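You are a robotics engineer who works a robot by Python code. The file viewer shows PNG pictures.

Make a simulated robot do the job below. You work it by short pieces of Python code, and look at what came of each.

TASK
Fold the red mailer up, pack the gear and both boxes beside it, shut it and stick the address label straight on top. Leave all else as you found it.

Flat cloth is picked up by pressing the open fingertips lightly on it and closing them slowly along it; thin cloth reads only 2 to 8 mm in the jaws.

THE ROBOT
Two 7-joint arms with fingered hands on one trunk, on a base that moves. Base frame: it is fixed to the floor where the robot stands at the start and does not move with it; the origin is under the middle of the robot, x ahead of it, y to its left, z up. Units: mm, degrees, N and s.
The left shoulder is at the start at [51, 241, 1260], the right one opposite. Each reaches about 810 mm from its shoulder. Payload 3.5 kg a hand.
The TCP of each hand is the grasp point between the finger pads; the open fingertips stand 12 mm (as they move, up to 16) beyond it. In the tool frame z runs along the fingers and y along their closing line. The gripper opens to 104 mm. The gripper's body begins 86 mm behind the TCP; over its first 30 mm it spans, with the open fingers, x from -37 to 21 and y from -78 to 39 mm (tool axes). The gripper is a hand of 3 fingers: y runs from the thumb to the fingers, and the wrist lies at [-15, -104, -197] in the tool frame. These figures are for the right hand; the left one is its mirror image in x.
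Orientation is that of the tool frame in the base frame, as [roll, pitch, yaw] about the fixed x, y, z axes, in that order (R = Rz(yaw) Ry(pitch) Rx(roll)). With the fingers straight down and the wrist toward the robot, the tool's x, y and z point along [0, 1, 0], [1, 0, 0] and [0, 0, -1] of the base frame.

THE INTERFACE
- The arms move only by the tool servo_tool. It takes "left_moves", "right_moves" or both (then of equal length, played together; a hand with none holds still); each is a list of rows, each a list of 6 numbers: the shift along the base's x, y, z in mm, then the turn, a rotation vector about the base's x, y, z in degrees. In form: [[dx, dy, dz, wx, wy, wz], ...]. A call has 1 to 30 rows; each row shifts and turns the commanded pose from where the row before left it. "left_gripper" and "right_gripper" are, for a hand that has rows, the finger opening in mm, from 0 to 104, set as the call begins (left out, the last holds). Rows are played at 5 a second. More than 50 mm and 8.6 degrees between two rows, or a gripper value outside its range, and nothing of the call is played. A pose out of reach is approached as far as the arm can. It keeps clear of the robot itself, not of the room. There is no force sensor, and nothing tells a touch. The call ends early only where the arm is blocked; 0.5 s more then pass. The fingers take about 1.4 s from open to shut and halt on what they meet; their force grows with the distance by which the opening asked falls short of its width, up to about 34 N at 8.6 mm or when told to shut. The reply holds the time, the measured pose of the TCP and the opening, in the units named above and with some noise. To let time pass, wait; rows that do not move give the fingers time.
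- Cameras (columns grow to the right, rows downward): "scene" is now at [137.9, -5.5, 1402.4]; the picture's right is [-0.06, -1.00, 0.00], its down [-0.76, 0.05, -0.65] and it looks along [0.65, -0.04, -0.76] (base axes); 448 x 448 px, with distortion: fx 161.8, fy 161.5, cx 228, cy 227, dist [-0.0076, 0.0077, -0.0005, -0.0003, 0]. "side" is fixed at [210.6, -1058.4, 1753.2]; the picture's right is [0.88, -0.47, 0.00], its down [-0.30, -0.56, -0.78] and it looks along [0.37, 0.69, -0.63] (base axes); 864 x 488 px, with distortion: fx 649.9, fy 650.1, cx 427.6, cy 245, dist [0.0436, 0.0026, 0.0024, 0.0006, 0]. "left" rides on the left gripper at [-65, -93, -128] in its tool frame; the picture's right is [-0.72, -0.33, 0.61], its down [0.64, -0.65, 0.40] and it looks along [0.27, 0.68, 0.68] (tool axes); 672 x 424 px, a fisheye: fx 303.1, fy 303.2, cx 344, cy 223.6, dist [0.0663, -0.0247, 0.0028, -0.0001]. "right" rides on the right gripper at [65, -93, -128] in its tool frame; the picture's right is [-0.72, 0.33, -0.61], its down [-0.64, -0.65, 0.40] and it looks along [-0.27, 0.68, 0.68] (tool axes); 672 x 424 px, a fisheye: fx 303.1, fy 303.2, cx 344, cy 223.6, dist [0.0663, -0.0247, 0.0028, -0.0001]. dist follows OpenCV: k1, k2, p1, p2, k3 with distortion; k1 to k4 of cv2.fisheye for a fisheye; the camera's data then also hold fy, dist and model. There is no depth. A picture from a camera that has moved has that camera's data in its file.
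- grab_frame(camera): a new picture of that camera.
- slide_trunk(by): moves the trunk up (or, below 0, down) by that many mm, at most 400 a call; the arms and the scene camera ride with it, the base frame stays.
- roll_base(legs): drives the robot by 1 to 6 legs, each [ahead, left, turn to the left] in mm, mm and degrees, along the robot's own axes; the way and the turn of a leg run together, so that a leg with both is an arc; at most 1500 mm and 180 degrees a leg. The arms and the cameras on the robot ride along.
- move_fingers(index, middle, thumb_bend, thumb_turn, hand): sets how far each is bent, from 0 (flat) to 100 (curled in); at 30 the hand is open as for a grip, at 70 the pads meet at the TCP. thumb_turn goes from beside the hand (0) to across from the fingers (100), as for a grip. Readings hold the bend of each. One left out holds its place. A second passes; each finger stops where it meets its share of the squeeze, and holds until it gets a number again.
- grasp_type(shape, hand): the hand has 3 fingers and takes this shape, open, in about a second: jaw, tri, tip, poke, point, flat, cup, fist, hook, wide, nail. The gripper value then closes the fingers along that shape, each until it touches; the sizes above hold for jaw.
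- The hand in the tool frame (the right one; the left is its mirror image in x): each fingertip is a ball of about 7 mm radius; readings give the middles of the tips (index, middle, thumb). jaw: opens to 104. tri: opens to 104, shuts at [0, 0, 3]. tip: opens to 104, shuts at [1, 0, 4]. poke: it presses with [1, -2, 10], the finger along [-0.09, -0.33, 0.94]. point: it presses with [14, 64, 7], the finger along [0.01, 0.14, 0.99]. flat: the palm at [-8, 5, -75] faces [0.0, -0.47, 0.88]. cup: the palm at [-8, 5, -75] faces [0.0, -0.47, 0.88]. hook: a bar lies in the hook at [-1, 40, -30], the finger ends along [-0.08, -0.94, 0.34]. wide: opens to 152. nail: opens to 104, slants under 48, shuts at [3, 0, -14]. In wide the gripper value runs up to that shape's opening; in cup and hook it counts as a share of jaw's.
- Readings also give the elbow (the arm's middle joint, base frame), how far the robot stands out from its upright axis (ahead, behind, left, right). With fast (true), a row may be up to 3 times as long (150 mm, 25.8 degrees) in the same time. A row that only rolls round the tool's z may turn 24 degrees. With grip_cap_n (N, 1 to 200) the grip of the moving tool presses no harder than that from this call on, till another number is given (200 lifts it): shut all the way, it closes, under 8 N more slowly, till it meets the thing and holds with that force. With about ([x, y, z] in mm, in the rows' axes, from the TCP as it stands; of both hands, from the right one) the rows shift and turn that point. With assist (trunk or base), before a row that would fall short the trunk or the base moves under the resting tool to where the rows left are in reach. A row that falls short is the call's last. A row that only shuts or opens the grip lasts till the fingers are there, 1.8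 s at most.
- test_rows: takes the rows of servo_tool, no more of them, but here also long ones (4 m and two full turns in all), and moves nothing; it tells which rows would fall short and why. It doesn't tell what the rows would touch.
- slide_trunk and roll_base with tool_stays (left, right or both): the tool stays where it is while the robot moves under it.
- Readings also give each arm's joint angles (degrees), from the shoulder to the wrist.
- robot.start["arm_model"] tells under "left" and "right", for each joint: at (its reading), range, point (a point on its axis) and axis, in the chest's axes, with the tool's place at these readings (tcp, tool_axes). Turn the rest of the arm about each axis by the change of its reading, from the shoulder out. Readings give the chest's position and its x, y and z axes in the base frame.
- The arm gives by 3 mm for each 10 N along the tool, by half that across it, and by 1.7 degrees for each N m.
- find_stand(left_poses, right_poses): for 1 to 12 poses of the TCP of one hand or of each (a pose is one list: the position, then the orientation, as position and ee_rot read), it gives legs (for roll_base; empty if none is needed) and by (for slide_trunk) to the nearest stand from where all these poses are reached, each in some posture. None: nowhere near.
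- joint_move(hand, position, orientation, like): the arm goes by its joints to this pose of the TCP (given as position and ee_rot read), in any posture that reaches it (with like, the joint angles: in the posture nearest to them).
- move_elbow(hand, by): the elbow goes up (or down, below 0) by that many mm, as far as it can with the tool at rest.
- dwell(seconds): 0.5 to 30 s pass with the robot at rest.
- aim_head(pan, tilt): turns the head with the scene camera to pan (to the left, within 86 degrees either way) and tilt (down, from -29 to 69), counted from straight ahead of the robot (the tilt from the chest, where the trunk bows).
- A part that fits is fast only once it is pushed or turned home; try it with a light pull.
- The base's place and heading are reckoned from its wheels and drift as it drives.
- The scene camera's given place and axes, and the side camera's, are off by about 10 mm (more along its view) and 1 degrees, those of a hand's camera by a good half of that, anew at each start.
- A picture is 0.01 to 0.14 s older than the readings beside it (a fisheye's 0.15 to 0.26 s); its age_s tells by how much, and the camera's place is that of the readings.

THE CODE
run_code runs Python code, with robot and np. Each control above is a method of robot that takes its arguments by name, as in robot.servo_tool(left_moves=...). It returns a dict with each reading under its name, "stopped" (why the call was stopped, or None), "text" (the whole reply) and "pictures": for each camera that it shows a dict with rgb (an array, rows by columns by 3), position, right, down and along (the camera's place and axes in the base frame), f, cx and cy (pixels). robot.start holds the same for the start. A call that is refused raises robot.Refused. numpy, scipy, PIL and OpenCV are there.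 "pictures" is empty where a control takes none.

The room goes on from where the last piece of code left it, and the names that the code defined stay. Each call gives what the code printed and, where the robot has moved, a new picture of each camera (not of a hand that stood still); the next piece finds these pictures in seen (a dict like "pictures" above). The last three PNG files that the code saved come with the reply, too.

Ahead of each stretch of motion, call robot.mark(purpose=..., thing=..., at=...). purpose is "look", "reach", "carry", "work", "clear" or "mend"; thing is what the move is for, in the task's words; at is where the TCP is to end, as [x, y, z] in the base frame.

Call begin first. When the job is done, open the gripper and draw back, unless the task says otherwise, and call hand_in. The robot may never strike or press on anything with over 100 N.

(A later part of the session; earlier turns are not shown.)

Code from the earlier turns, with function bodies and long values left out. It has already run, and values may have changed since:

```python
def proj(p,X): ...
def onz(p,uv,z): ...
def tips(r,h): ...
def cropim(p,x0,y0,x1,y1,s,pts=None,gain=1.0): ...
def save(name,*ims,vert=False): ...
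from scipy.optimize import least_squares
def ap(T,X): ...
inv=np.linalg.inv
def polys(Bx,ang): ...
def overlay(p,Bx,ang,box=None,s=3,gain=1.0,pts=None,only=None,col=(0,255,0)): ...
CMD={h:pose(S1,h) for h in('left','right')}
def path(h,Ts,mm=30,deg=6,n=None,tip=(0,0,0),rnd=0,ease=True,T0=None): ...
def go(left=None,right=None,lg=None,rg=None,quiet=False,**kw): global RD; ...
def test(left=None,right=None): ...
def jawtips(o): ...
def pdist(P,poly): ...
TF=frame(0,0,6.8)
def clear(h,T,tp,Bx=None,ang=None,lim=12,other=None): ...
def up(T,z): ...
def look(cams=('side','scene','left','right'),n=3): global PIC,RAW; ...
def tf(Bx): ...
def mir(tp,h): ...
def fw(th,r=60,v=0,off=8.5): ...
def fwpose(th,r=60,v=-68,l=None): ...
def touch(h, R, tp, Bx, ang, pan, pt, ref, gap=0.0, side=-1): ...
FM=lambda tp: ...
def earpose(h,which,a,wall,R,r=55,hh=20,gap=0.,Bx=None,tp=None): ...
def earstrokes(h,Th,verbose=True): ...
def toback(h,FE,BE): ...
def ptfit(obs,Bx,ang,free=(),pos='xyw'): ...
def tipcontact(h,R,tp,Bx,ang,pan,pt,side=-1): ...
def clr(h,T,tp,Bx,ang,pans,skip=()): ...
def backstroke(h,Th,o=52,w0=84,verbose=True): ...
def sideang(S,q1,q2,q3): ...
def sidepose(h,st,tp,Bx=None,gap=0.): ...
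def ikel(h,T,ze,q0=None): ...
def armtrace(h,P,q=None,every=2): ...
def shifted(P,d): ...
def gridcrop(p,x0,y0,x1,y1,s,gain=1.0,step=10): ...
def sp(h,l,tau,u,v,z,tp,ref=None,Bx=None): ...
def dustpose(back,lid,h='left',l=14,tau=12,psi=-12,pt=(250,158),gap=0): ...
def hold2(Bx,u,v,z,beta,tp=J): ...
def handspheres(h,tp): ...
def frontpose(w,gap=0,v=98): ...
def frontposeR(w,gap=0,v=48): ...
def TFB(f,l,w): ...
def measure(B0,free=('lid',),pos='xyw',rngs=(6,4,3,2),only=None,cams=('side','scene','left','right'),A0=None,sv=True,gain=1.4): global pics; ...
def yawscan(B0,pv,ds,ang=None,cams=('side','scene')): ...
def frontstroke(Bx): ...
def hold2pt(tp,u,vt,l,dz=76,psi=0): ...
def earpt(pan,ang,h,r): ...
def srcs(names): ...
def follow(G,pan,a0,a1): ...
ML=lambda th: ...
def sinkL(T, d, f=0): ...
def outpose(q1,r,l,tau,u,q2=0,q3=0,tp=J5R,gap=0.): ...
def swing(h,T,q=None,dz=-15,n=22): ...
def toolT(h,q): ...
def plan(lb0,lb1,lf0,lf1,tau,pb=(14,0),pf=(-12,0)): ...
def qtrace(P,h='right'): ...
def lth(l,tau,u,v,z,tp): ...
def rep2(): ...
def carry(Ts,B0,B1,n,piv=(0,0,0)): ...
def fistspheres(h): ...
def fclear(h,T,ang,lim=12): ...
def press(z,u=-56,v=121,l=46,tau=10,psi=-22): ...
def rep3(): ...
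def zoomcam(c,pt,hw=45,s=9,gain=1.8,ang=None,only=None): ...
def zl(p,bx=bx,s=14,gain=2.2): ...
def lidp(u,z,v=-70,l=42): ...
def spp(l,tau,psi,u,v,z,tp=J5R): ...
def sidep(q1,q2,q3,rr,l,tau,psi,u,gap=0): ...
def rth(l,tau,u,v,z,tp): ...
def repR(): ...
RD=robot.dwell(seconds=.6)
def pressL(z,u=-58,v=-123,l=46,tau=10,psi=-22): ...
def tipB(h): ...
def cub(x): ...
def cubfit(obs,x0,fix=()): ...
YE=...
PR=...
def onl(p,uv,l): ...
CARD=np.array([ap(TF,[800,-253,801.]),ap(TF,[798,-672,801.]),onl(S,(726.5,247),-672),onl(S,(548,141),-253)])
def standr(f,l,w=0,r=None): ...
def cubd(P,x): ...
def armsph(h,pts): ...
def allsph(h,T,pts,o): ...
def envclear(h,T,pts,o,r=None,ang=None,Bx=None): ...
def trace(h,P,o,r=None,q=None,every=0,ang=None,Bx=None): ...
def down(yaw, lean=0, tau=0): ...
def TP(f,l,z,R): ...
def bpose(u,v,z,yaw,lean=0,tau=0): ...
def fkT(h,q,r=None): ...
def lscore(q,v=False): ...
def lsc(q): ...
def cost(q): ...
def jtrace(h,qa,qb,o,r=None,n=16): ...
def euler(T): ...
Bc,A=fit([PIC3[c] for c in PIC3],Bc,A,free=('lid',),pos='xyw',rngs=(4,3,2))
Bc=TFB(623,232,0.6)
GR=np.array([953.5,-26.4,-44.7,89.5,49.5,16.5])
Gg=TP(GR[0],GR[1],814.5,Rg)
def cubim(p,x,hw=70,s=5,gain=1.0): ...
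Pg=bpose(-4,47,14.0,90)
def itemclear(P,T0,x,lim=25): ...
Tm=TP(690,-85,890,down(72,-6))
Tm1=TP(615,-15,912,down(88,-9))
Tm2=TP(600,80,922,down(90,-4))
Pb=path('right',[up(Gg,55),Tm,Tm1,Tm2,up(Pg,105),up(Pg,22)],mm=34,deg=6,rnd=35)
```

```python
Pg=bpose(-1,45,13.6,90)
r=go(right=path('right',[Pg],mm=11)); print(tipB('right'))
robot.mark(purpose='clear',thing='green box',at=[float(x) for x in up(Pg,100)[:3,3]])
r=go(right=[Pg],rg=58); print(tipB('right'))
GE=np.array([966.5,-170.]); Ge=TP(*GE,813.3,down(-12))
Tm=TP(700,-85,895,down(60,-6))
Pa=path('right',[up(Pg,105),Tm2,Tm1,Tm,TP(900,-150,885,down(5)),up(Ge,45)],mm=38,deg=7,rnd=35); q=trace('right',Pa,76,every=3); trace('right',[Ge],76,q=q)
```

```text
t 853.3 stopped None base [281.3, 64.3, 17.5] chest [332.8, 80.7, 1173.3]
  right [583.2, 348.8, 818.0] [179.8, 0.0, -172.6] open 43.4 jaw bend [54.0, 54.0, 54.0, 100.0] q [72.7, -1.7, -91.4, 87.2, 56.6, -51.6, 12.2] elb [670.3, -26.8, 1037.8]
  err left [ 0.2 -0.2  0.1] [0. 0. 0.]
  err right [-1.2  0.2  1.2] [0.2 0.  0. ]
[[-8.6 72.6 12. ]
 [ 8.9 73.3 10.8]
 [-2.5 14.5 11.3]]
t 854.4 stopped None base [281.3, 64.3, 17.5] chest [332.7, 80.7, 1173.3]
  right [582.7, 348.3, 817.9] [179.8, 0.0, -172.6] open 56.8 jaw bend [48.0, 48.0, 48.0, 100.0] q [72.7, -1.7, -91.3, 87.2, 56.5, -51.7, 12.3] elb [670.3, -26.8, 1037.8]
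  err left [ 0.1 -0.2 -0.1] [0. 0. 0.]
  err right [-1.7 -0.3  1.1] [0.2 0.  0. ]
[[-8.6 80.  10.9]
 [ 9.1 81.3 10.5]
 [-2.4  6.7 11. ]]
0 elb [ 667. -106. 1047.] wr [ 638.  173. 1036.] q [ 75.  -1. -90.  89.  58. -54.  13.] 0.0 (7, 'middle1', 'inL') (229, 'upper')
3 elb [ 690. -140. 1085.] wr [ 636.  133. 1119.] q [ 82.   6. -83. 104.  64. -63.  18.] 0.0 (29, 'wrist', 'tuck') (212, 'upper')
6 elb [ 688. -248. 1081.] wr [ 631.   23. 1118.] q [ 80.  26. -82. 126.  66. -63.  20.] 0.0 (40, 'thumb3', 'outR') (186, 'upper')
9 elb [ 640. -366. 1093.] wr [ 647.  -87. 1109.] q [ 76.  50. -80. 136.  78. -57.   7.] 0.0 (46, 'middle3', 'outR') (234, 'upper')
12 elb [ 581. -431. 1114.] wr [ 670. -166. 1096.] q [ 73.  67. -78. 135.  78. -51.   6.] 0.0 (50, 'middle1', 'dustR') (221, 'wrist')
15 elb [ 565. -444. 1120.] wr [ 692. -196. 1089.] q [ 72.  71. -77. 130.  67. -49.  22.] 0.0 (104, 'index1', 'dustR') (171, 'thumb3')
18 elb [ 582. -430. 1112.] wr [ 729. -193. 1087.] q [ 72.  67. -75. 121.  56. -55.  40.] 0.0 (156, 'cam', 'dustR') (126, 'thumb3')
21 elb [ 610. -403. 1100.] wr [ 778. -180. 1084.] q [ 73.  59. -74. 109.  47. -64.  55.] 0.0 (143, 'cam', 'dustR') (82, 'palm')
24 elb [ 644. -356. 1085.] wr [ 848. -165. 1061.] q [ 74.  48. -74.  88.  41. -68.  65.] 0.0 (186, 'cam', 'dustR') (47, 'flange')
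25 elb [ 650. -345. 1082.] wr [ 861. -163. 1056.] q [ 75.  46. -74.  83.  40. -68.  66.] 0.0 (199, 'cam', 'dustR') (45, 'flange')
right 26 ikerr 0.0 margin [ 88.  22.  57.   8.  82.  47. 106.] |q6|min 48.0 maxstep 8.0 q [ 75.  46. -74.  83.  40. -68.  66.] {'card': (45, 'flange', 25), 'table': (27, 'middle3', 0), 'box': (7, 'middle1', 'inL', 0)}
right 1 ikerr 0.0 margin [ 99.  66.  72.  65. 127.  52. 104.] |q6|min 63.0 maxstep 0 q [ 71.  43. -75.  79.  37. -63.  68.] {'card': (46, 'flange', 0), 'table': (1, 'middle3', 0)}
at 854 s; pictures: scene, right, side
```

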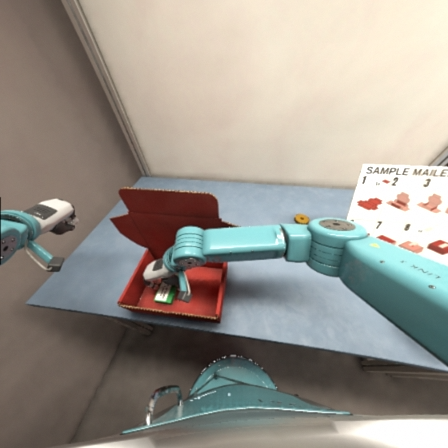

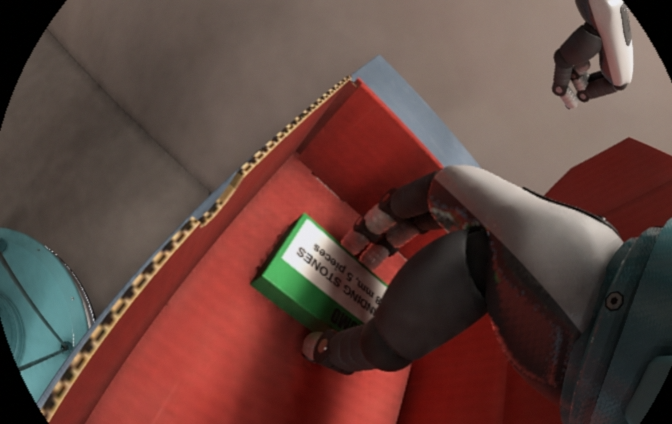

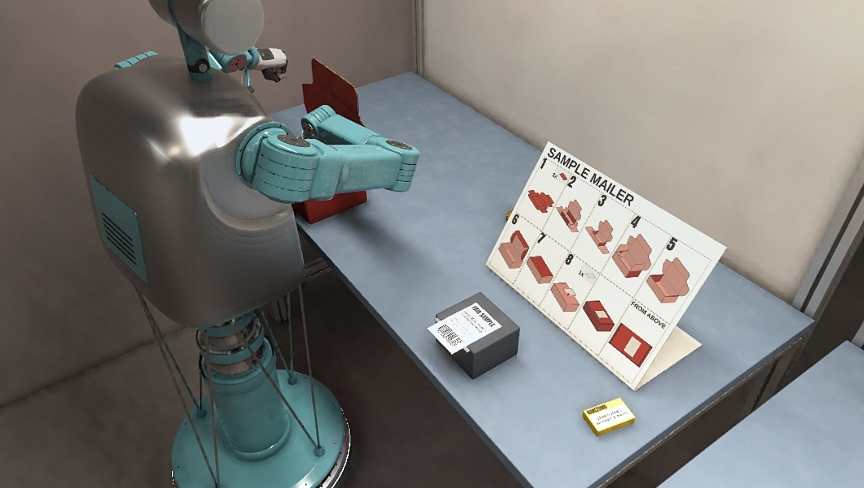

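```python
robot.mark(purpose='reach',thing='gear',at=[float(x) for x in Ge[:3,3]])
r=go(right=Pa)
look(('right','scene'),n=4)
def circ(c,r,z,n=16): return ap(TF,np.array([[c[0]+r*np.cos(t),c[1]+r*np.sin(t),z] for t in np.linspace(0,2*np.pi,n,endpoint=False)]))
c=proj(PIC['right'],circ(GE,30,811)).mean(0); print(c)
box=(int(c[0]-60),int(c[1]-60),int(c[0]+60),int(c[1]+60)); print(box)
save('b.png',cropim(PIC['right'],*box,7,circ(GE,30,811)),gridcrop(PIC['right'],*box,7))
```

```text
t 860.1 stopped None base [281.3, 64.3, 17.5] chest [332.6, 80.7, 1173.6]
  right [979.3, -54.5, 856.8] [-180.0, 0.2, 85.0] open 56.8 jaw bend [48.0, 48.0, 48.0, 100.0] q [74.1, 45.7, -73.4, 83.6, 39.7, -68.8, 65.8] elb [684.9, -266.8, 1081.0]
  err left [ 0.2 -0.2  0.1] [0. 0. 0.]
  err right [-0.5 -0.1 -1.5] [-0.2  0.   0.2]
[301.86106044 304.60982631]
(241, 244, 361, 364)
at 860 s; pictures: scene, right, side, b.png
```

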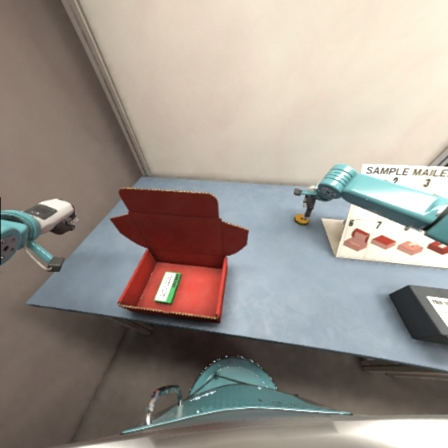

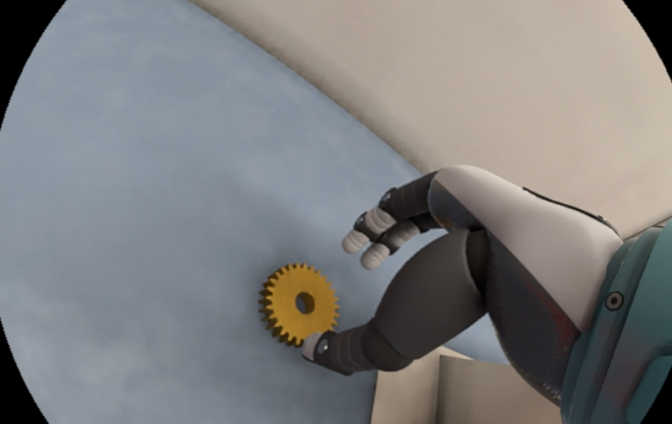

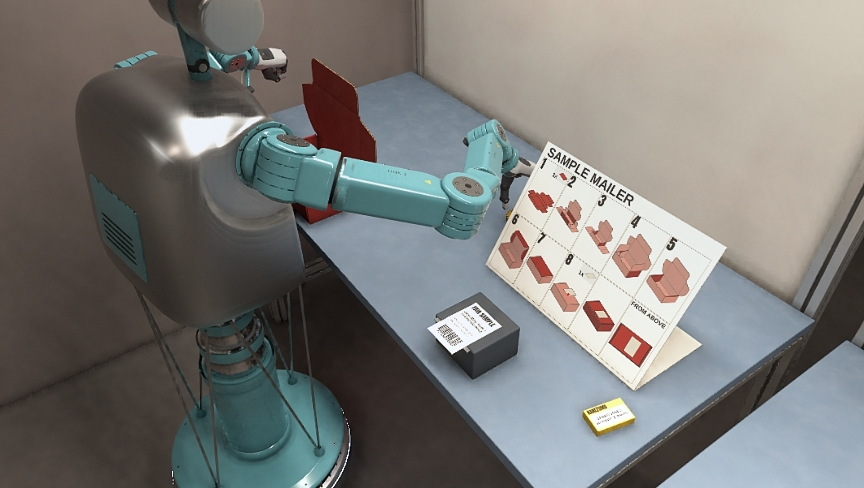

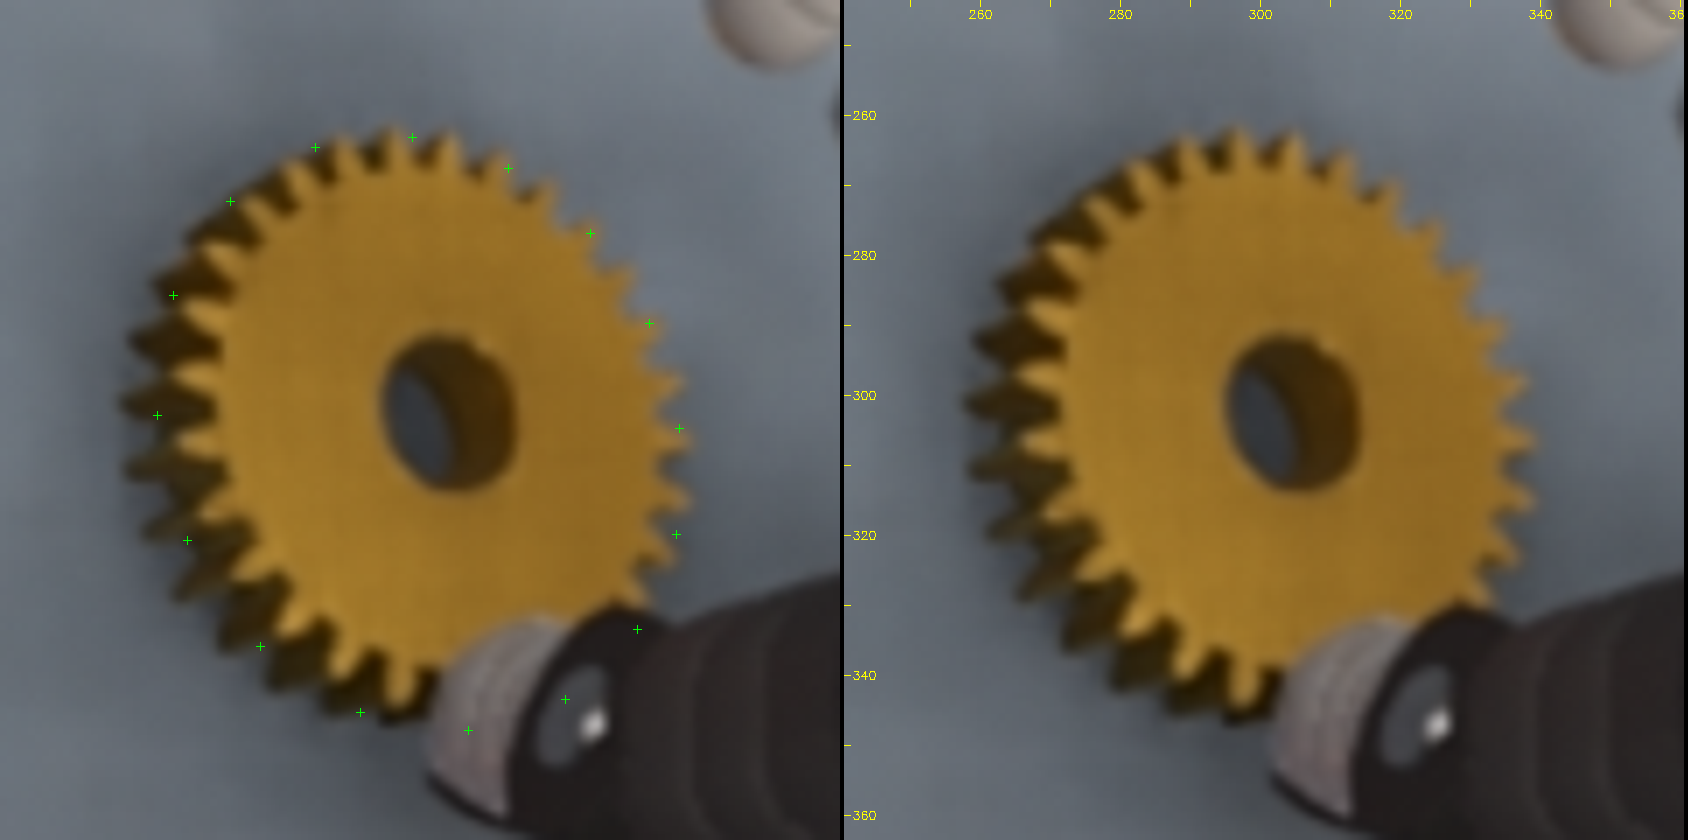

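```python
RC=PIC['right']; px=lambda x,y:(241+x/7-.5,244+y/7-.5)
bot=onz(RC,np.array([px(120,403),px(123,468),px(172,600),px(127,341)]),801)
for b,t in zip(bot,[px(172,376),px(176,440),px(230,578),px(182,310)]):
    zs=np.arange(803,820,.25); print(zs[np.argmin([np.linalg.norm(proj(RC,np.array([[b[0],b[1],z]]))[0]-t) for z in zs])])
T_=np.array([px(172,376),px(176,440),px(230,578),px(182,310),px(395,130),px(502,152),px(634,270),px(686,381),px(692,500),px(400,702),px(335,675),px(245,198)])
for z in(809,810.5,812):
    X=ap(inv(TF),onz(RC,T_,z))[:,:2]; s=least_squares(lambda x: np.linalg.norm(X-x[:2],axis=1)-x[2],[966,-170,30]); print(z,s.x.round(1),ap(inv(TF),onz(RC,np.array([px(450,412)]),z)).round(1))
```

```text
813.25
813.75
814.0
813.75
809 [ 969.1 -172.1   30.2] [[ 969.2 -171.9  809. ]]
810.5 [ 968.4 -171.4   30. ] [[ 968.5 -171.2  810.5]]
812 [ 967.8 -170.6   29.7] [[ 967.8 -170.4  812. ]]
at 860 s; pictures: none, as the robot has not moved
```

```python
GE=np.array([967.2,-169.8]); Ge=TP(GE[0]+.3,GE[1]+1.5,813.6,down(-12))
r=go(right=path('right',[Ge],mm=13),rg=78); print(ap(inv(TF),tips(RD,'right')).round(1))
look(('right',),n=2); im0=cropim(PIC['right'],250,180,450,400,3.5)
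r=go(right=[Ge],rg=40,grip_cap_n=18); print(ap(inv(TF),tips(RD,'right')).round(1))
look(('right',),n=2); save('b.png',im0,cropim(PIC['right'],250,180,450,400,3.5))
Pe=bpose(27,-40,13.4,76)
Tm=TP(700,-85,895,down(60,-6)); Tm2b=TP(603,70,922,down(86,-3))
Pb=path('right',[up(Ge,45),TP(900,-150,880,down(5)),Tm,Tm1,Tm2b,bpose(8,-44,116,80),bpose(22,-41,70,77),up(Pe,18)],mm=34,deg=6.5,rnd=30); q=trace('right',Pb,58,every=3)
print(clear('right',Pe,jawtips(68),Bc,A,lim=22),itemclear(Pb,Ge,[GE[0],GE[1],0,52,52,12]))
```

```text
t 861.3 stopped None base [281.3, 64.3, 17.5] chest [332.7, 80.7, 1173.6]
  right [979.4, -52.9, 814.6] [179.9, 0.2, 85.1] open 77.7 jaw bend [40.0, 40.0, 40.0, 99.0] q [70.0, 43.3, -74.0, 79.1, 36.2, -64.0, 67.2] elb [683.6, -256.8, 1062.4]
  err left [ 0.2 -0.2  0. ] [0. 0. 0.]
  err right [-1.2 -0.3  1. ] [-0.2 -0.1  0.3]
[[1012.6 -171.1  809.7]
 [1009.3 -188.5  811.1]
 [ 920.7 -159.   811.6]]
t 862.7 stopped None base [281.3, 64.3, 17.5] chest [332.7, 80.7, 1173.6]
  right [979.3, -52.7, 814.6] [179.9, 0.2, 85.1] open 51.3 jaw bend [51.0, 51.0, 51.0, 100.0] q [70.0, 43.3, -74.0, 79.2, 36.1, -64.0, 67.3] elb [683.6, -256.8, 1062.4]
  err left [ 0.2 -0.2 -0.1] [0. 0. 0.]
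  err right [-1.3 -0.1  1. ] [-0.2 -0.1  0.3]
[[ 999.1 -168.7  811.2]
 [ 994.7 -186.7  810.3]
 [ 931.5 -161.7  811.1]]
0 elb [ 649. -339. 1069.] wr [ 862. -161. 1031.] q [ 72.  44. -73.  80.  38. -66.  66.] 0.0 (199, 'cam', 'dustR') (46, 'flange')
3 elb [ 621. -388. 1092.] wr [ 800. -174. 1075.] q [ 72.  56. -73. 103.  44. -66.  58.] 0.0 (150, 'cam', 'dustR') (71, 'palm')
6 elb [ 592. -420. 1104.] wr [ 748. -189. 1083.] q [ 71.  64. -74. 116.  51. -59.  46.] 0.0 (145, 'cam', 'dustR') (106, 'palm')
9 elb [ 571. -439. 1114.] wr [ 708. -196. 1087.] q [ 70.  70. -75. 126.  61. -52.  30.] 0.0 (137, 'index1', 'dustR') (149, 'thumb3')
12 elb [ 565. -443. 1117.] wr [ 679. -189. 1091.] q [ 70.  71. -76. 133.  72. -49.  13.] 0.0 (80, 'index1', 'dustR') (197, 'flange')
15 elb [ 597. -416. 1105.] wr [ 663. -144. 1101.] q [ 73.  63. -77. 136.  81. -54.   2.] 0.0 (49, 'middle1', 'dustR') (236, 'wrist')
18 elb [ 659. -330. 1081.] wr [ 629.  -53. 1115.] q [ 76.  42. -79. 136.  68. -62.  18.] 0.0 (34, 'middle3', 'outR') (212, 'upper')
21 elb [ 688. -225. 1072.] wr [ 627.   45. 1117.] q [ 78.  22. -81. 123.  58. -67.  28.] 0.0 (32, 'thumb3', 'inR') (183, 'upper')
24 elb [ 676. -191. 1037.] wr [ 640.   87. 1048.] q [ 72.  15. -86. 109.  47. -62.  29.] 0.0 (24, 'middle1', 'lid') (183, 'upper')
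25 elb [ 672. -191. 1029.] wr [ 641.   87. 1032.] q [ 71.  15. -87. 107.  45. -60.  29.] 0.0 (20, 'middle3', 'floor') (182, 'upper')
right 26 ikerr 0.0 margin [ 92.  38.  60.   7.  83.  47. 106.] |q6|min 49.0 maxstep 8.0 q [ 71.  15. -87. 107.  45. -60.  29.] {'card': (46, 'flange', 0), 'table': (21, 'middle3', 0), 'box': (20, 'middle3', 'floor', 25)}
{'table': (4, 'middle3'), 'floor': (2, 'middle3'), 'back': (19, 'middle1'), 'lid': (21, 'middle1'), 'dustR': (17, 'wrist')} {'floor': (19, 25), 'back': (23, 25)}
at 863 s; pictures: scene, right, side, b.png
```

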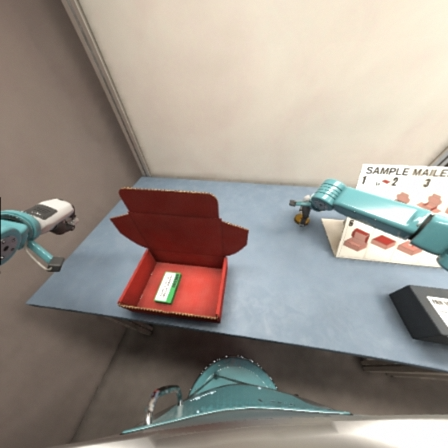

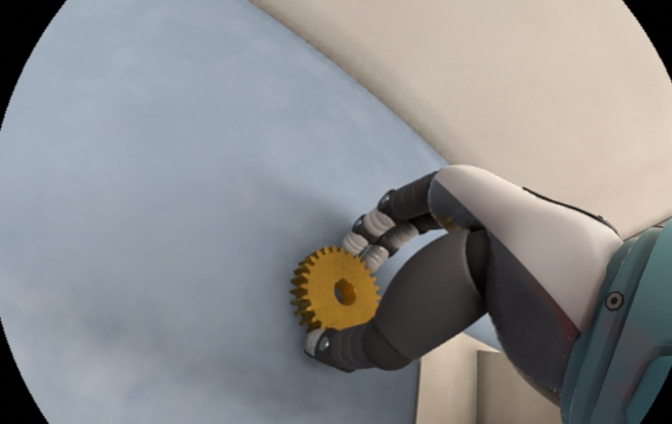

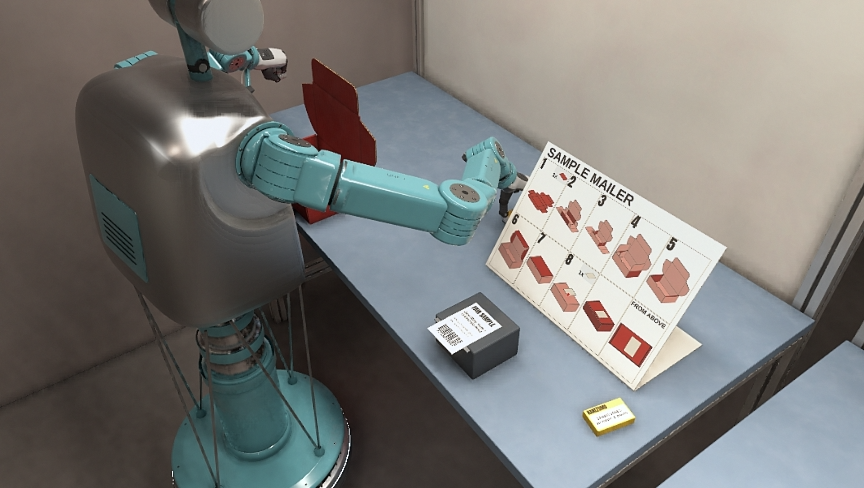

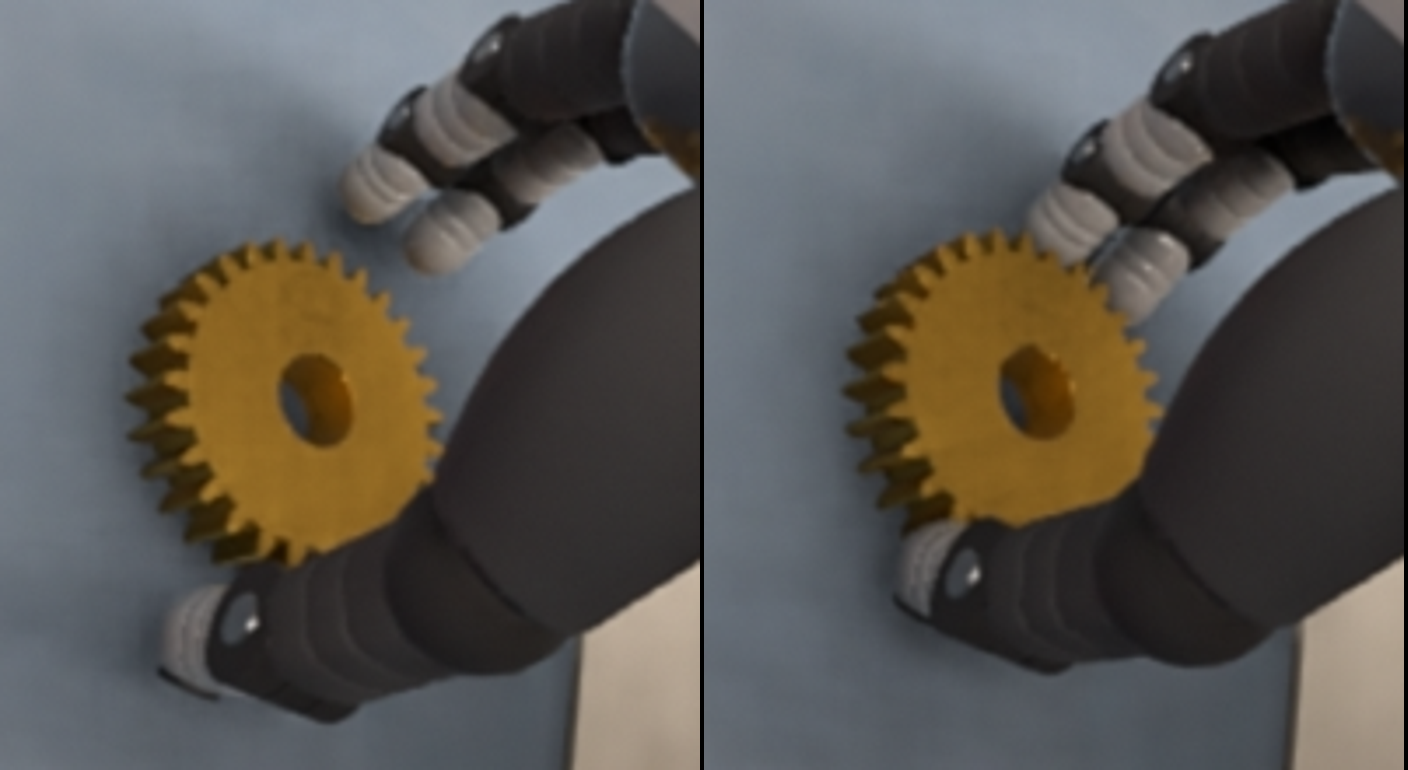

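```python
robot.mark(purpose='carry',thing='gear',at=[float(x) for x in Pe[:3,3]])
r=go(right=path('right',[up(Ge,30)],mm=14))
look(('right',),n=1); im0=cropim(PIC['right'],250,180,450,400,3)
if 48<RD['right_opening']<55:
    Pb=path('right',[up(Ge,50),TP(900,-150,880,down(5)),Tm,Tm1,Tm2b,bpose(8,-44,116,80),bpose(22,-41,70,77),up(Pe,16)],mm=32,deg=6,rnd=25)
    r=go(right=Pb); print(tipB('right'))
look(('right','scene'),n=2); save('b.png',im0,cropim(PIC['right'],250,180,450,400,3),overlay(PIC['scene'],Bc,A,s=4,only=['floor']))
```

```text
t 864.0 stopped None base [281.3, 64.3, 17.5] chest [332.1, 82.3, 1173.6]
  right [978.8, -53.2, 845.1] [179.9, 0.2, 85.1] open 50.8 jaw bend [51.0, 51.0, 51.0, 100.0] q [73.2, 44.9, -74.4, 82.2, 38.7, -67.1, 66.7] elb [687.5, -262.8, 1078.6]
  err left [ 0.3 -0.1 -0.2] [0. 0. 0.]
  err right [-1.8 -0.6  1.5] [-0.2 -0.1  0.3]
t 869.9 stopped None base [281.3, 64.3, 17.5] chest [333.3, 80.0, 1172.6]
  right [619.4, 270.3, 834.4] [-179.8, -0.2, 173.2] open 50.7 jaw bend [51.0, 51.0, 51.0, 100.0] q [71.4, 14.1, -88.5, 107.2, 45.2, -60.0, 30.7] elb [692.1, -107.7, 1032.1]
  err left [ 0.2 -0.1 -0.1] [0. 0. 0.]
  err right [-3.7  2.4  1.8] [-0.2  0.2 -0.2]
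[[ 25.5  -4.3  27.7]
 [ 42.4  -9.   26.8]
 [ 15.6 -71.6  27.9]]
at 870 s; pictures: scene, right, side, b.png
```

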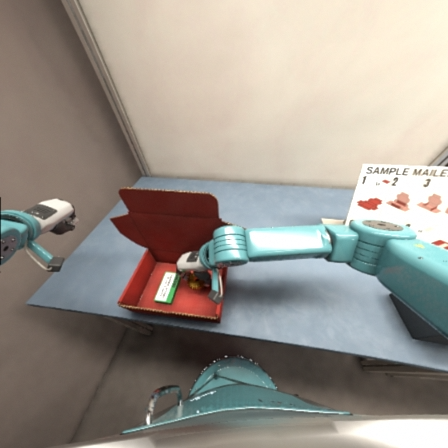

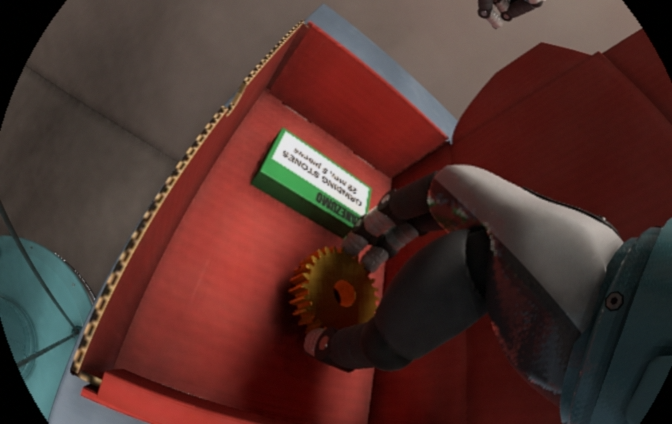

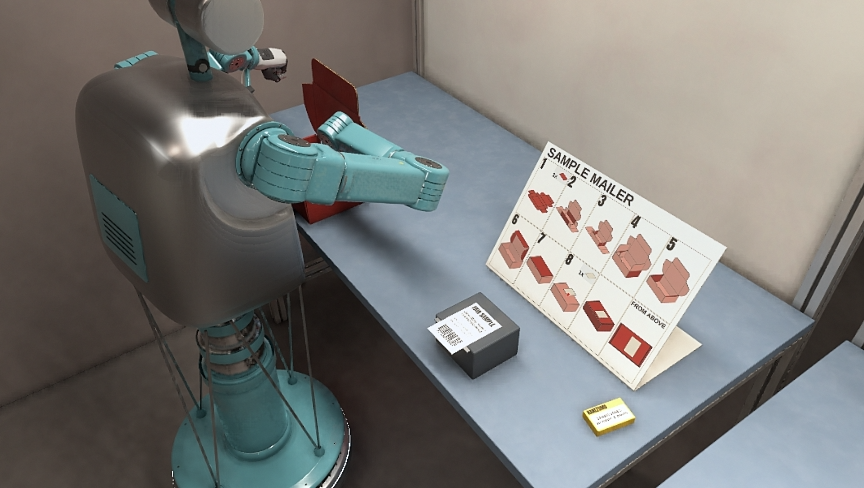

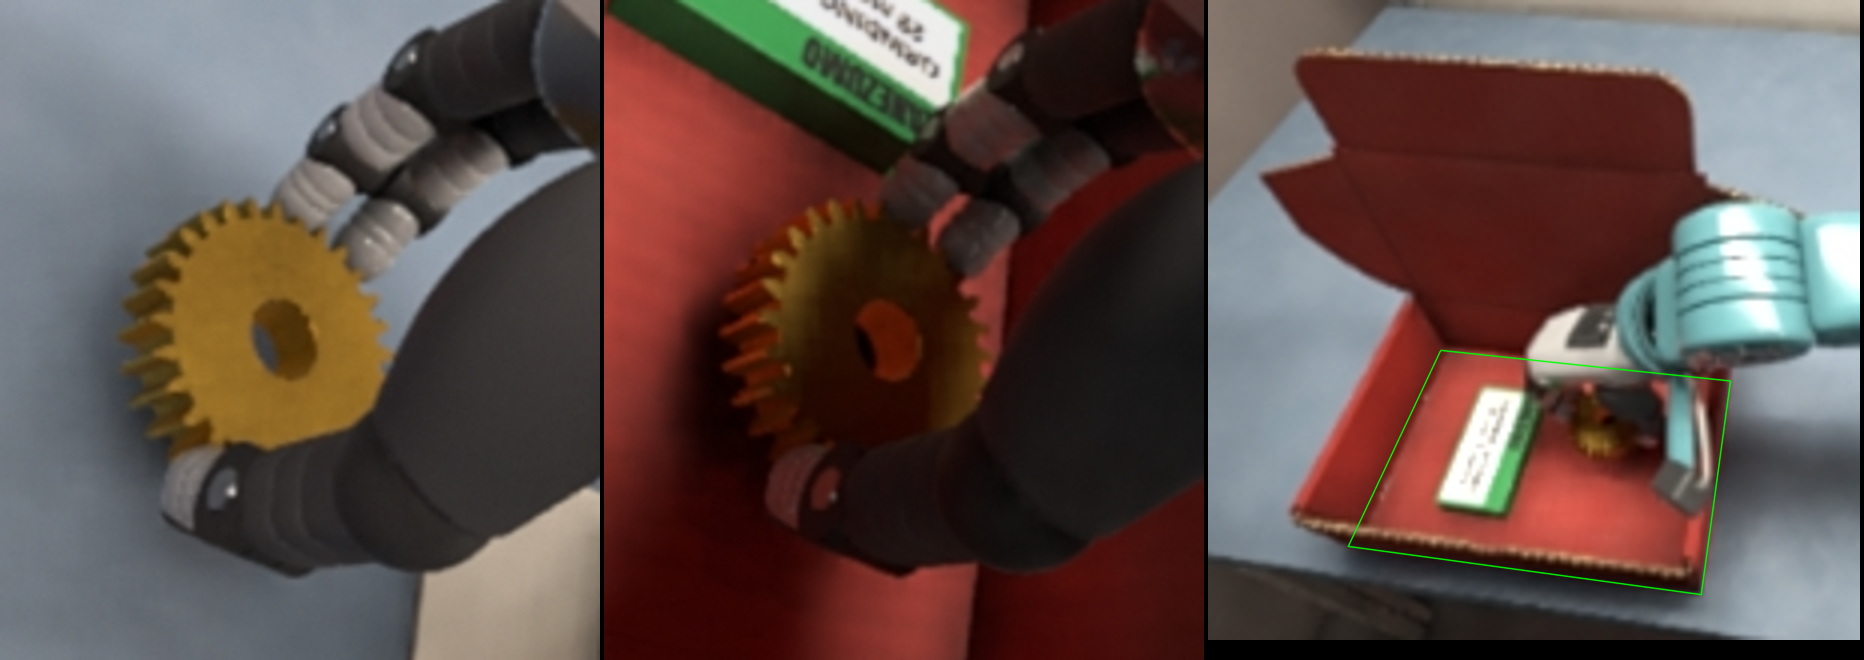

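```python
Pe=bpose(32,-41,12.6,76)
r=go(right=path('right',[Pe],mm=9)); print(tipB('right'))
robot.mark(purpose='clear',thing='gear',at=[float(x) for x in up(Pe,100)[:3,3]])
r=go(right=[Pe],rg=66); print(tipB('right'))
Gy=TP(YE[0],YE[1],815,down(-12.7,6))
W=[bpose(24,-42,70,77),bpose(8,-44,116,80),TP(610,60,922,down(84,-3)),TP(640,-60,925,down(75,-5)),TP(720,-220,935,down(50,0)),TP(720,-430,940,down(20,3)),TP(700,-640,900,down(-8,6)),up(Gy,45)]
Pa=path('right',W,mm=42,deg=7,rnd=35); q=trace('right',Pa,70,every=2); trace('right',[Gy],90,q=q)
```

```text
t 871.0 stopped None base [281.3, 64.3, 17.5] chest [332.9, 79.8, 1172.7]
  right [627.6, 268.0, 817.5] [-179.9, -0.1, 173.4] open 50.7 jaw bend [51.0, 51.0, 51.0, 100.0] q [70.1, 14.7, -89.2, 104.9, 44.6, -57.3, 28.7] elb [688.5, -111.2, 1027.3]
  err left [ 0.  -0.3  0.1] [0. 0. 0.]
  err right [-0.6  0.4  1.7] [-0.1  0.1  0. ]
[[ 33.2  -7.7  10.9]
 [ 50.2 -12.3  10. ]
 [ 23.5 -74.9  11. ]]
t 872.1 stopped None base [281.3, 64.3, 17.5] chest [333.2, 79.9, 1172.6]
  right [627.5, 267.5, 816.4] [-179.9, -0.1, 173.3] open 65.8 jaw bend [45.0, 44.0, 45.0, 99.0] q [69.9, 14.9, -89.3, 104.9, 44.5, -57.3, 28.7] elb [687.1, -110.8, 1025.7]
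  err left [ 0.2 -0.2  0. ] [0. 0. 0.]
  err right [-0.7 -0.1  0.6] [-0.1  0.1 -0.1]
[[ 33.7  -0.9   9.5]
 [ 51.   -5.5   8.5]
 [ 21.1 -80.9  10.2]]
0 elb [ 676. -192. 1036.] wr [ 643.   86. 1037.] q [ 72.  15. -88. 107.  47. -60.  29.] 0.0 (19, 'middle1', 'lid') (182, 'upper')
2 elb [ 691. -200. 1072.] wr [ 630.   71. 1111.] q [ 79.  17. -83. 117.  56. -67.  30.] 0.0 (32, 'thumb3', 'inR') (185, 'upper')
4 elb [ 680. -279. 1078.] wr [ 626.   -8. 1118.] q [ 78.  32. -81. 131.  61. -65.  27.] 0.0 (40, 'middle3', 'inR') (192, 'upper')
6 elb [ 640. -367. 1094.] wr [ 631.  -89. 1119.] q [ 77.  51. -79. 140.  68. -60.  20.] 0.0 (55, 'index3', 'topR') (234, 'upper')
8 elb [ 575. -439. 1124.] wr [ 644. -167. 1121.] q [ 76.  70. -77. 142.  77. -53.   9.] 0.0 (64, 'middle1', 'dustR') (251, 'thumb3')
10 elb [ 512. -476. 1154.] wr [ 652. -235. 1126.] q [ 75.  85. -76. 140.  83. -48.   2.] 0.0 (129, 'index1', 'dustR') (197, 'thumb3')
12 elb [ 464. -490. 1175.] wr [ 661. -297. 1131.] q [ 75.  95. -76. 134.  87. -45.  -3.] 0.0 (203, 'index1', 'dustR') (129, 'middle3')
14 elb [ 412. -494. 1197.] wr [ 650. -360. 1134.] q [ 75. 106. -79. 130.  92. -41.  -8.] 0.0 (289, 'index1', 'dustR') (95, 'middle3')
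16 elb [ 373. -491. 1210.] wr [ 634. -422. 1136.] q [ 76. 114. -82. 124.  96. -38. -12.] 0.0 (372, 'upper', 'dustR') (92, 'middle2')
18 elb [ 353. -488. 1215.] wr [ 621. -480. 1135.] q [ 77. 118. -85. 115. 100. -36. -15.] 0.0 (372, 'upper', 'dustR') (90, 'middle2')
20 elb [ 348. -488. 1212.] wr [ 608. -537. 1120.] q [ 78. 118. -89. 104. 103. -34. -18.] 0.0 (372, 'upper', 'dustR') (89, 'middle2')
22 elb [ 358. -490. 1202.] wr [ 600. -593. 1105.] q [ 80. 116. -94.  90. 106. -32. -21.] 0.0 (372, 'upper', 'dustR') (89, 'middle2')
24 elb [ 398. -496. 1177.] wr [ 609. -647. 1070.] q [  86.  107. -104.   70.  116.  -30.  -29.] 0.0 (372, 'upper', 'dustR') (67, 'index3')
25 elb [ 415. -496. 1168.] wr [ 614. -659. 1058.] q [  88.  104. -109.   64.  122.  -29.  -34.] 0.0 (372, 'upper', 'dustR') (59, 'index3')
right 26 ikerr 0.0 margin [ 82.  29.  38.   2.  42.  48. 138.] |q6|min 29.0 maxstep 11.0 q [  88.  104. -109.   64.  122.  -29.  -34.] {'card': (59, 'index3', 25), 'printer': (47, 'thumb3', 19), 'table': (28, 'middle3', 0), 'box': (19, 'middle1', 'lid', 0)}
right 1 ikerr 0.0 margin [ 74.  48.  20.  56.  24.  92. 125.] |q6|min 23.0 maxstep 0 q [  96.   99. -127.   58.  140.  -23.  -47.] {'card': (32, 'index3', 0), 'table': (3, 'index3', 0)}
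at 872 s; pictures: scene, right, side
```

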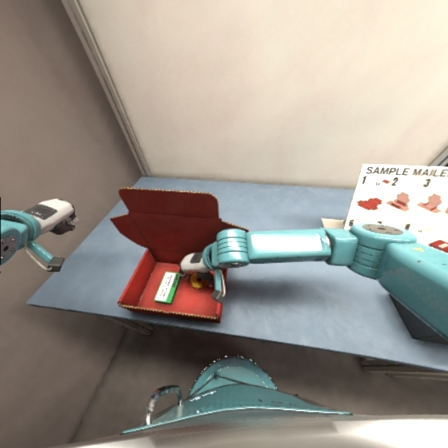

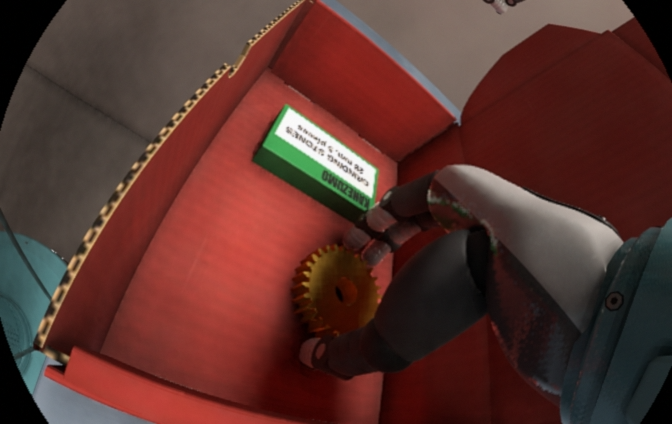

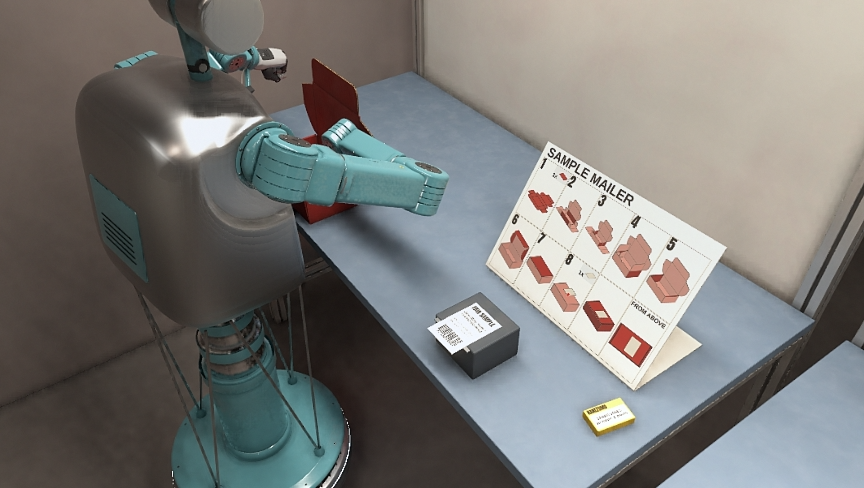

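```python
W=[bpose(24,-42,70,77),bpose(8,-44,116,80),TP(615,60,930,down(80,0))]
Pa=path('right',W,mm=36,deg=7,rnd=30); qa=trace('right',Pa,70)
Hy=TP(YE[0]-8,YE[1]+8,900,down(-12.7,6))
for ze in(1000,1030,1060):
    qb=ikel('right',Hy,ze,[0,56,46,70,55,-65,-36]); print(ze,qb.round()); 
    jtrace('right',qa,qb,70)
    print([tf(fkT('right',qa+(qb-qa)*t)[0])[0].round().tolist() for t in np.linspace(0,1,7)])
    trace('right',path('right',[up(Gy,45),Gy],T0=Hy),90,q=qb)
print('rows with low elbow')
for ze in(980,940):
    q1=qa.copy()
    for z in np.linspace(1078,ze,8): q1=ikel('right',W[-1],z,q1)
    print(q1.round(),ap(inv(TF),fkT('right',q1)[1][3]).round())
    Pc=path('right',[TP(660,-60,930,down(70,0)),TP(740,-220,935,down(45,3)),TP(730,-430,940,down(15,5)),TP(700,-640,900,down(-8,6)),up(Gy,45),Gy],mm=42,deg=7,rnd=35,T0=W[-1]); trace('right',Pc,70,q=q1,every=4)
```

```text
right 8 ikerr 0.0 margin [ 90.  38.  59.   5. 104.  47. 141.] |q6|min 59.0 maxstep 7.0 q [ 79.  40. -80. 139.  60. -67.  30.] {'table': (23, 'middle3', 0), 'box': (17, 'wrist', 'dustR', 0)}
1000 [  5.  51.  65.  71.  44. -83. -37.]
{'card': (-9, 'index1', 9), 'printer': (74, 'upper', 9), 'table': (88, 'index3', 15), 'box': (-4, 'index1', 'dustR', 2)}
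[[615.0, 60.0, 930.0], [745.0, 50.0, 979.0], [861.0, -45.0, 1003.0], [926.0, -204.0, 993.0], [916.0, -388.0, 961.0], [834.0, -556.0, 925.0], [707.0, -679.0, 900.0]]
right 4 ikerr 0.0 margin [ 72.  71.  83.  56. 120.  35. 127.] |q6|min 70.0 maxstep 5.0 q [  8.  48.  61.  58.  43. -70. -45.] {'card': (32, 'index3', 3), 'table': (3, 'index3', 3)}
1030 [-13.  56.  62.  71.  59. -73. -29.]
{'card': (-15, 'palm', 9), 'printer': (72, 'upper', 7), 'table': (67, 'thumb3', 12), 'box': (-9, 'index2', 'dustR', 2)}
[[615.0, 60.0, 930.0], [726.0, 50.0, 957.0], [829.0, -39.0, 954.0], [887.0, -189.0, 925.0], [880.0, -367.0, 892.0], [812.0, -540.0, 880.0], [707.0, -679.0, 900.0]]
right 4 ikerr 0.0 margin [ 54.  77.  87.  56. 104.  45. 135.] |q6|min 61.0 maxstep 5.0 q [ -6.  54.  51.  58.  60. -61. -37.] {'card': (32, 'index3', 3), 'table': (3, 'index3', 3)}
1060 [-28.  61.  62.  71.  70. -64. -25.]
{'card': (-13, 'palm', 9), 'printer': (64, 'thumb2', 12), 'table': (33, 'middle3', 11), 'box': (-2, 'middle1', 'dustR', 2)}
[[615.0, 60.0, 930.0], [712.0, 49.0, 943.0], [805.0, -38.0, 923.0], [856.0, -185.0, 882.0], [848.0, -362.0, 850.0], [789.0, -536.0, 853.0], [707.0, -679.0, 900.0]]
right 4 ikerr 0.0 margin [ 40.  82.  89.  56.  92.  53. 139.] |q6|min 53.0 maxstep 6.0 q [-17.  59.  45.  58.  72. -53. -33.] {'card': (32, 'index3', 3), 'table': (3, 'index3', 3)}
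rows with low elbow
[ 52.  30. -53. 139.  55. -89.  16.] [ 623. -283.  980.]
0 elb [ 614. -310.  985.] wr [ 617.  -69. 1127.] q [ 50.  35. -49. 141.  57. -87.  15.] 0.0 (49, 'index3', 'outR') (201, 'upper')
4 elb [ 522. -458. 1081.] wr [ 648. -213. 1129.] q [ 32.  72. -27. 141.  71. -65.   8.] 0.0 (112, 'index1', 'dustR') (197, 'thumb3')
8 elb [ 448. -481. 1253.] wr [ 657. -337. 1134.] q [ 31. 109. -42. 131.  82. -28.   9.] 0.0 (280, 'index1', 'dustR') (79, 'middle3')
12 elb [ 394. -470. 1291.] wr [ 627. -461. 1135.] q [ 41. 121. -64. 118. 101. -17.  -4.] 0.0 (372, 'upper', 'dustR') (82, 'middle2')
16 elb [ 379. -486. 1241.] wr [ 602. -587. 1106.] q [ 58. 116. -84.  92. 119. -22. -25.] 0.0 (372, 'upper', 'dustR') (88, 'middle2')
20 elb [ 447. -493. 1163.] wr [ 614. -659. 1013.] q [  76.   97. -113.   58.  152.  -21.  -54.] 0.0 (372, 'upper', 'dustR') (38, 'index3')
right 21 ikerr 0.0 margin [ 93.  26.  34.   1.  12.  28. 118.] |q6|min 17.0 maxstep 13.0 q [  76.   97. -113.   58.  152.  -21.  -54.] {'card': (38, 'index3', 20), 'printer': (48, 'thumb3', 13), 'table': (3, 'index3', 20), 'box': (37, 'middle1', 'dustR', 1)}
[ 42.  22. -43. 139.  51. -99.   8.] [ 593. -253.  940.]
0 elb [ 586. -276.  942.] wr [ 617.  -69. 1127.] q [ 40.  26. -39. 141.  54. -98.   7.] 0.0 (49, 'index3', 'outR') (204, 'upper')
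4 elb [ 510. -405.  980.] wr [ 648. -213. 1129.] q [ 19.  50.  -5. 141.  67. -88.  -1.] 0.0 (112, 'index1', 'dustR') (197, 'thumb3')
8 elb [ 440. -430.  984.] wr [ 657. -337. 1134.] q [ -2.  50.  29. 131.  68. -88.  -9.] 0.0 (280, 'index1', 'dustR') (79, 'middle3')
12 elb [ 398. -427.  978.] wr [ 627. -461. 1135.] q [-11.  45.  54. 118.  63. -91. -16.] 0.0 (372, 'upper', 'dustR') (82, 'middle2')
16 elb [ 395. -438.  991.] wr [ 602. -587. 1106.] q [-12.  47.  64.  92.  57. -83. -27.] 0.0 (372, 'upper', 'dustR') (88, 'middle2')
20 elb [ 437. -443. 1001.] wr [ 614. -659. 1013.] q [ -2.  52.  54.  58.  55. -64. -39.] 0.0 (372, 'upper', 'dustR') (38, 'index3')
right 21 ikerr 0.0 margin [ 54.  49.  83.   1.  96.  17. 133.] |q6|min 64.0 maxstep 11.0 q [ -2.  52.  54.  58.  55. -64. -39.] {'card': (38, 'index3', 20), 'printer': (40, 'upper', 2), 'table': (3, 'index3', 20), 'box': (37, 'middle1', 'dustR', 1)}
at 872 s; pictures: none, as the robot has not moved
```

```python
W=[bpose(24,-42,70,77),bpose(8,-44,116,80),TP(612,95,922,down(84,-3))]
Pa=path('right',W,mm=36,deg=7,rnd=30); qa=trace('right',Pa,70); print(ap(inv(TF),fkT('right',qa)[1][3]).round())
for ze in(960,945):
    q1=qa.copy()
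    for z in np.linspace(1078,ze,8): q1=ikel('right',W[-1],z,q1)
    print(q1.round(),ap(inv(TF),fkT('right',q1)[1][3]).round(),envclear('right',W[-1],fkT('right',q1)[1],70))
    WY=[TP(625,-10,915,down(86,-9)),TP(700,-110,905,down(70,-8)),TP(750,-230,920,down(48,-4)),TP(735,-430,935,down(20,0)),TP(700,-640,900,down(-8,5)),up(Gy,45)]
    Pc=path('right',WY,mm=42,deg=7,rnd=35,T0=W[-1]); trace('right',Pc,70,q=q1,every=2)
```

```text
right 7 ikerr 0.0 margin [ 90.  38.  59.  12. 101.  48. 142.] |q6|min 59.0 maxstep 6.0 q [ 78.  33. -81. 132.  63. -65.  25.] {'table': (22, 'middle3', 0), 'box': (17, 'wrist', 'dustR', 0)}
[ 679. -284. 1078.]
[ 49.  21. -52. 132.  55. -91.  10.] [ 617. -242.  960.] {'card': (186, 'upper'), 'printer': (103, 'upper'), 'wall': (654, 'middle1'), 'table': (107, 'upper'), 'box': (39, 'middle3', 'inR')}
0 elb [ 611. -269.  961.] wr [ 635.  -37. 1116.] q [ 47.  26. -48. 133.  60. -89.   7.] 0.0 (31, 'middle3', 'inR') (192, 'upper')
2 elb [ 577. -352.  978.] wr [ 664. -119. 1107.] q [ 40.  42. -36. 135.  75. -84.  -4.] 0.0 (48, 'middle1', 'dustR') (229, 'upper')
4 elb [ 542. -408. 1006.] wr [ 692. -192. 1101.] q [ 31.  54. -24. 131.  80. -78. -10.] 0.0 (73, 'middle1', 'dustR') (198, 'wrist')
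6 elb [ 505. -450. 1045.] wr [ 703. -261. 1105.] q [ 19.  65. -11. 127.  84. -70. -12.] 0.0 (151, 'index1', 'dustR') (148, 'thumb3')
8 elb [ 465. -466. 1054.] wr [ 699. -326. 1115.] q [ -1.  67.  13. 123.  83. -69. -11.] 0.0 (237, 'index1', 'dustR') (82, 'middle3')
10 elb [ 421. -460. 1027.] wr [ 675. -392. 1123.] q [-13.  58.  36. 120.  80. -77. -14.] 0.0 (325, 'index1', 'dustR') (66, 'middle2')
12 elb [ 395. -454. 1016.] wr [ 651. -454. 1130.] q [-18.  53.  49. 115.  77. -82. -17.] 0.0 (372, 'upper', 'dustR') (72, 'middle2')
14 elb [ 380. -451. 1013.] wr [ 629. -512. 1125.] q [-21.  51.  58. 107.  73. -82. -20.] 0.0 (372, 'upper', 'dustR') (77, 'middle2')
16 elb [ 375. -452. 1015.] wr [ 611. -568. 1112.] q [-22.  51.  62.  96.  68. -79. -24.] 0.0 (372, 'upper', 'dustR') (82, 'middle2')
18 elb [ 385. -458. 1023.] wr [ 600. -622. 1094.] q [-20.  53.  63.  81.  64. -73. -27.] 0.0 (372, 'upper', 'dustR') (84, 'middle2')
20 elb [ 416. -463. 1033.] wr [ 614. -659. 1058.] q [-13.  58.  55.  64.  64. -64. -32.] 0.0 (372, 'upper', 'dustR') (59, 'index3')
right 21 ikerr 0.0 margin [ 44.  49.  84.   9.  79.  26. 140.] |q6|min 64.0 maxstep 13.0 q [-13.  58.  55.  64.  64. -64. -32.] {'card': (59, 'index3', 20), 'printer': (44, 'thumb3', 14), 'table': (48, 'index3', 20), 'box': (31, 'middle3', 'inR', 0)}
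[ 45.  18. -48. 132.  53. -95.   7.] [ 604. -230.  945.] {'card': (191, 'upper'), 'printer': (105, 'upper'), 'wall': (654, 'middle1'), 'table': (92, 'upper'), 'box': (39, 'middle3', 'inR')}
0 elb [ 598. -255.  945.] wr [ 635.  -37. 1116.] q [ 43.  23. -44. 133.  58. -94.   4.] 0.0 (31, 'middle3', 'inR') (195, 'upper')
2 elb [ 567. -335.  957.] wr [ 664. -119. 1107.] q [ 36.  37. -30. 135.  73. -90.  -5.] 0.0 (48, 'middle1', 'dustR') (227, 'upper')
4 elb [ 535. -388.  978.] wr [ 692. -192. 1101.] q [ 27.  47. -18. 131.  78. -85. -11.] 0.0 (73, 'middle1', 'dustR') (198, 'wrist')
6 elb [ 501. -425. 1001.] wr [ 703. -261. 1105.] q [ 17.  55.  -3. 127.  80. -80. -13.] 0.0 (151, 'index1', 'dustR') (148, 'thumb3')
8 elb [ 467. -442. 1009.] wr [ 699. -326. 1115.] q [  5.  57.  15. 123.  79. -80. -13.] 0.0 (237, 'index1', 'dustR') (82, 'middle3')
10 elb [ 429. -442. 1000.] wr [ 675. -392. 1123.] q [ -6.  53.  35. 120.  76. -84. -16.] 0.0 (325, 'index1', 'dustR') (66, 'middle2')
12 elb [ 406. -441.  995.] wr [ 651. -454. 1130.] q [-11.  50.  48. 115.  74. -87. -18.] 0.0 (372, 'upper', 'dustR') (72, 'middle2')
14 elb [ 392. -440.  995.] wr [ 629. -512. 1125.] q [-14.  48.  57. 107.  69. -87. -22.] 0.0 (372, 'upper', 'dustR') (77, 'middle2')
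16 elb [ 387. -443.  999.] wr [ 611. -568. 1112.] q [-16.  48.  62.  96.  65. -83. -26.] 0.0 (372, 'upper', 'dustR') (82, 'middle2')
18 elb [ 396. -450. 1010.] wr [ 600. -622. 1094.] q [-15.  51.  63.  81.  60. -77. -29.] 0.0 (372, 'upper', 'dustR') (84, 'middle2')
20 elb [ 424. -456. 1021.] wr [ 614. -659. 1058.] q [ -8.  56.  56.  64.  59. -67. -34.] 0.0 (372, 'upper', 'dustR') (59, 'index3')
right 21 ikerr 0.0 margin [ 50.  46.  84.   9.  84.  21. 138.] |q6|min 67.0 maxstep 11.0 q [ -8.  56.  56.  64.  59. -67. -34.] {'card': (59, 'index3', 20), 'printer': (40, 'upper', 2), 'table': (48, 'index3', 20), 'box': (31, 'middle3', 'inR', 0)}
at 872 s; pictures: none, as the robot has not moved
```

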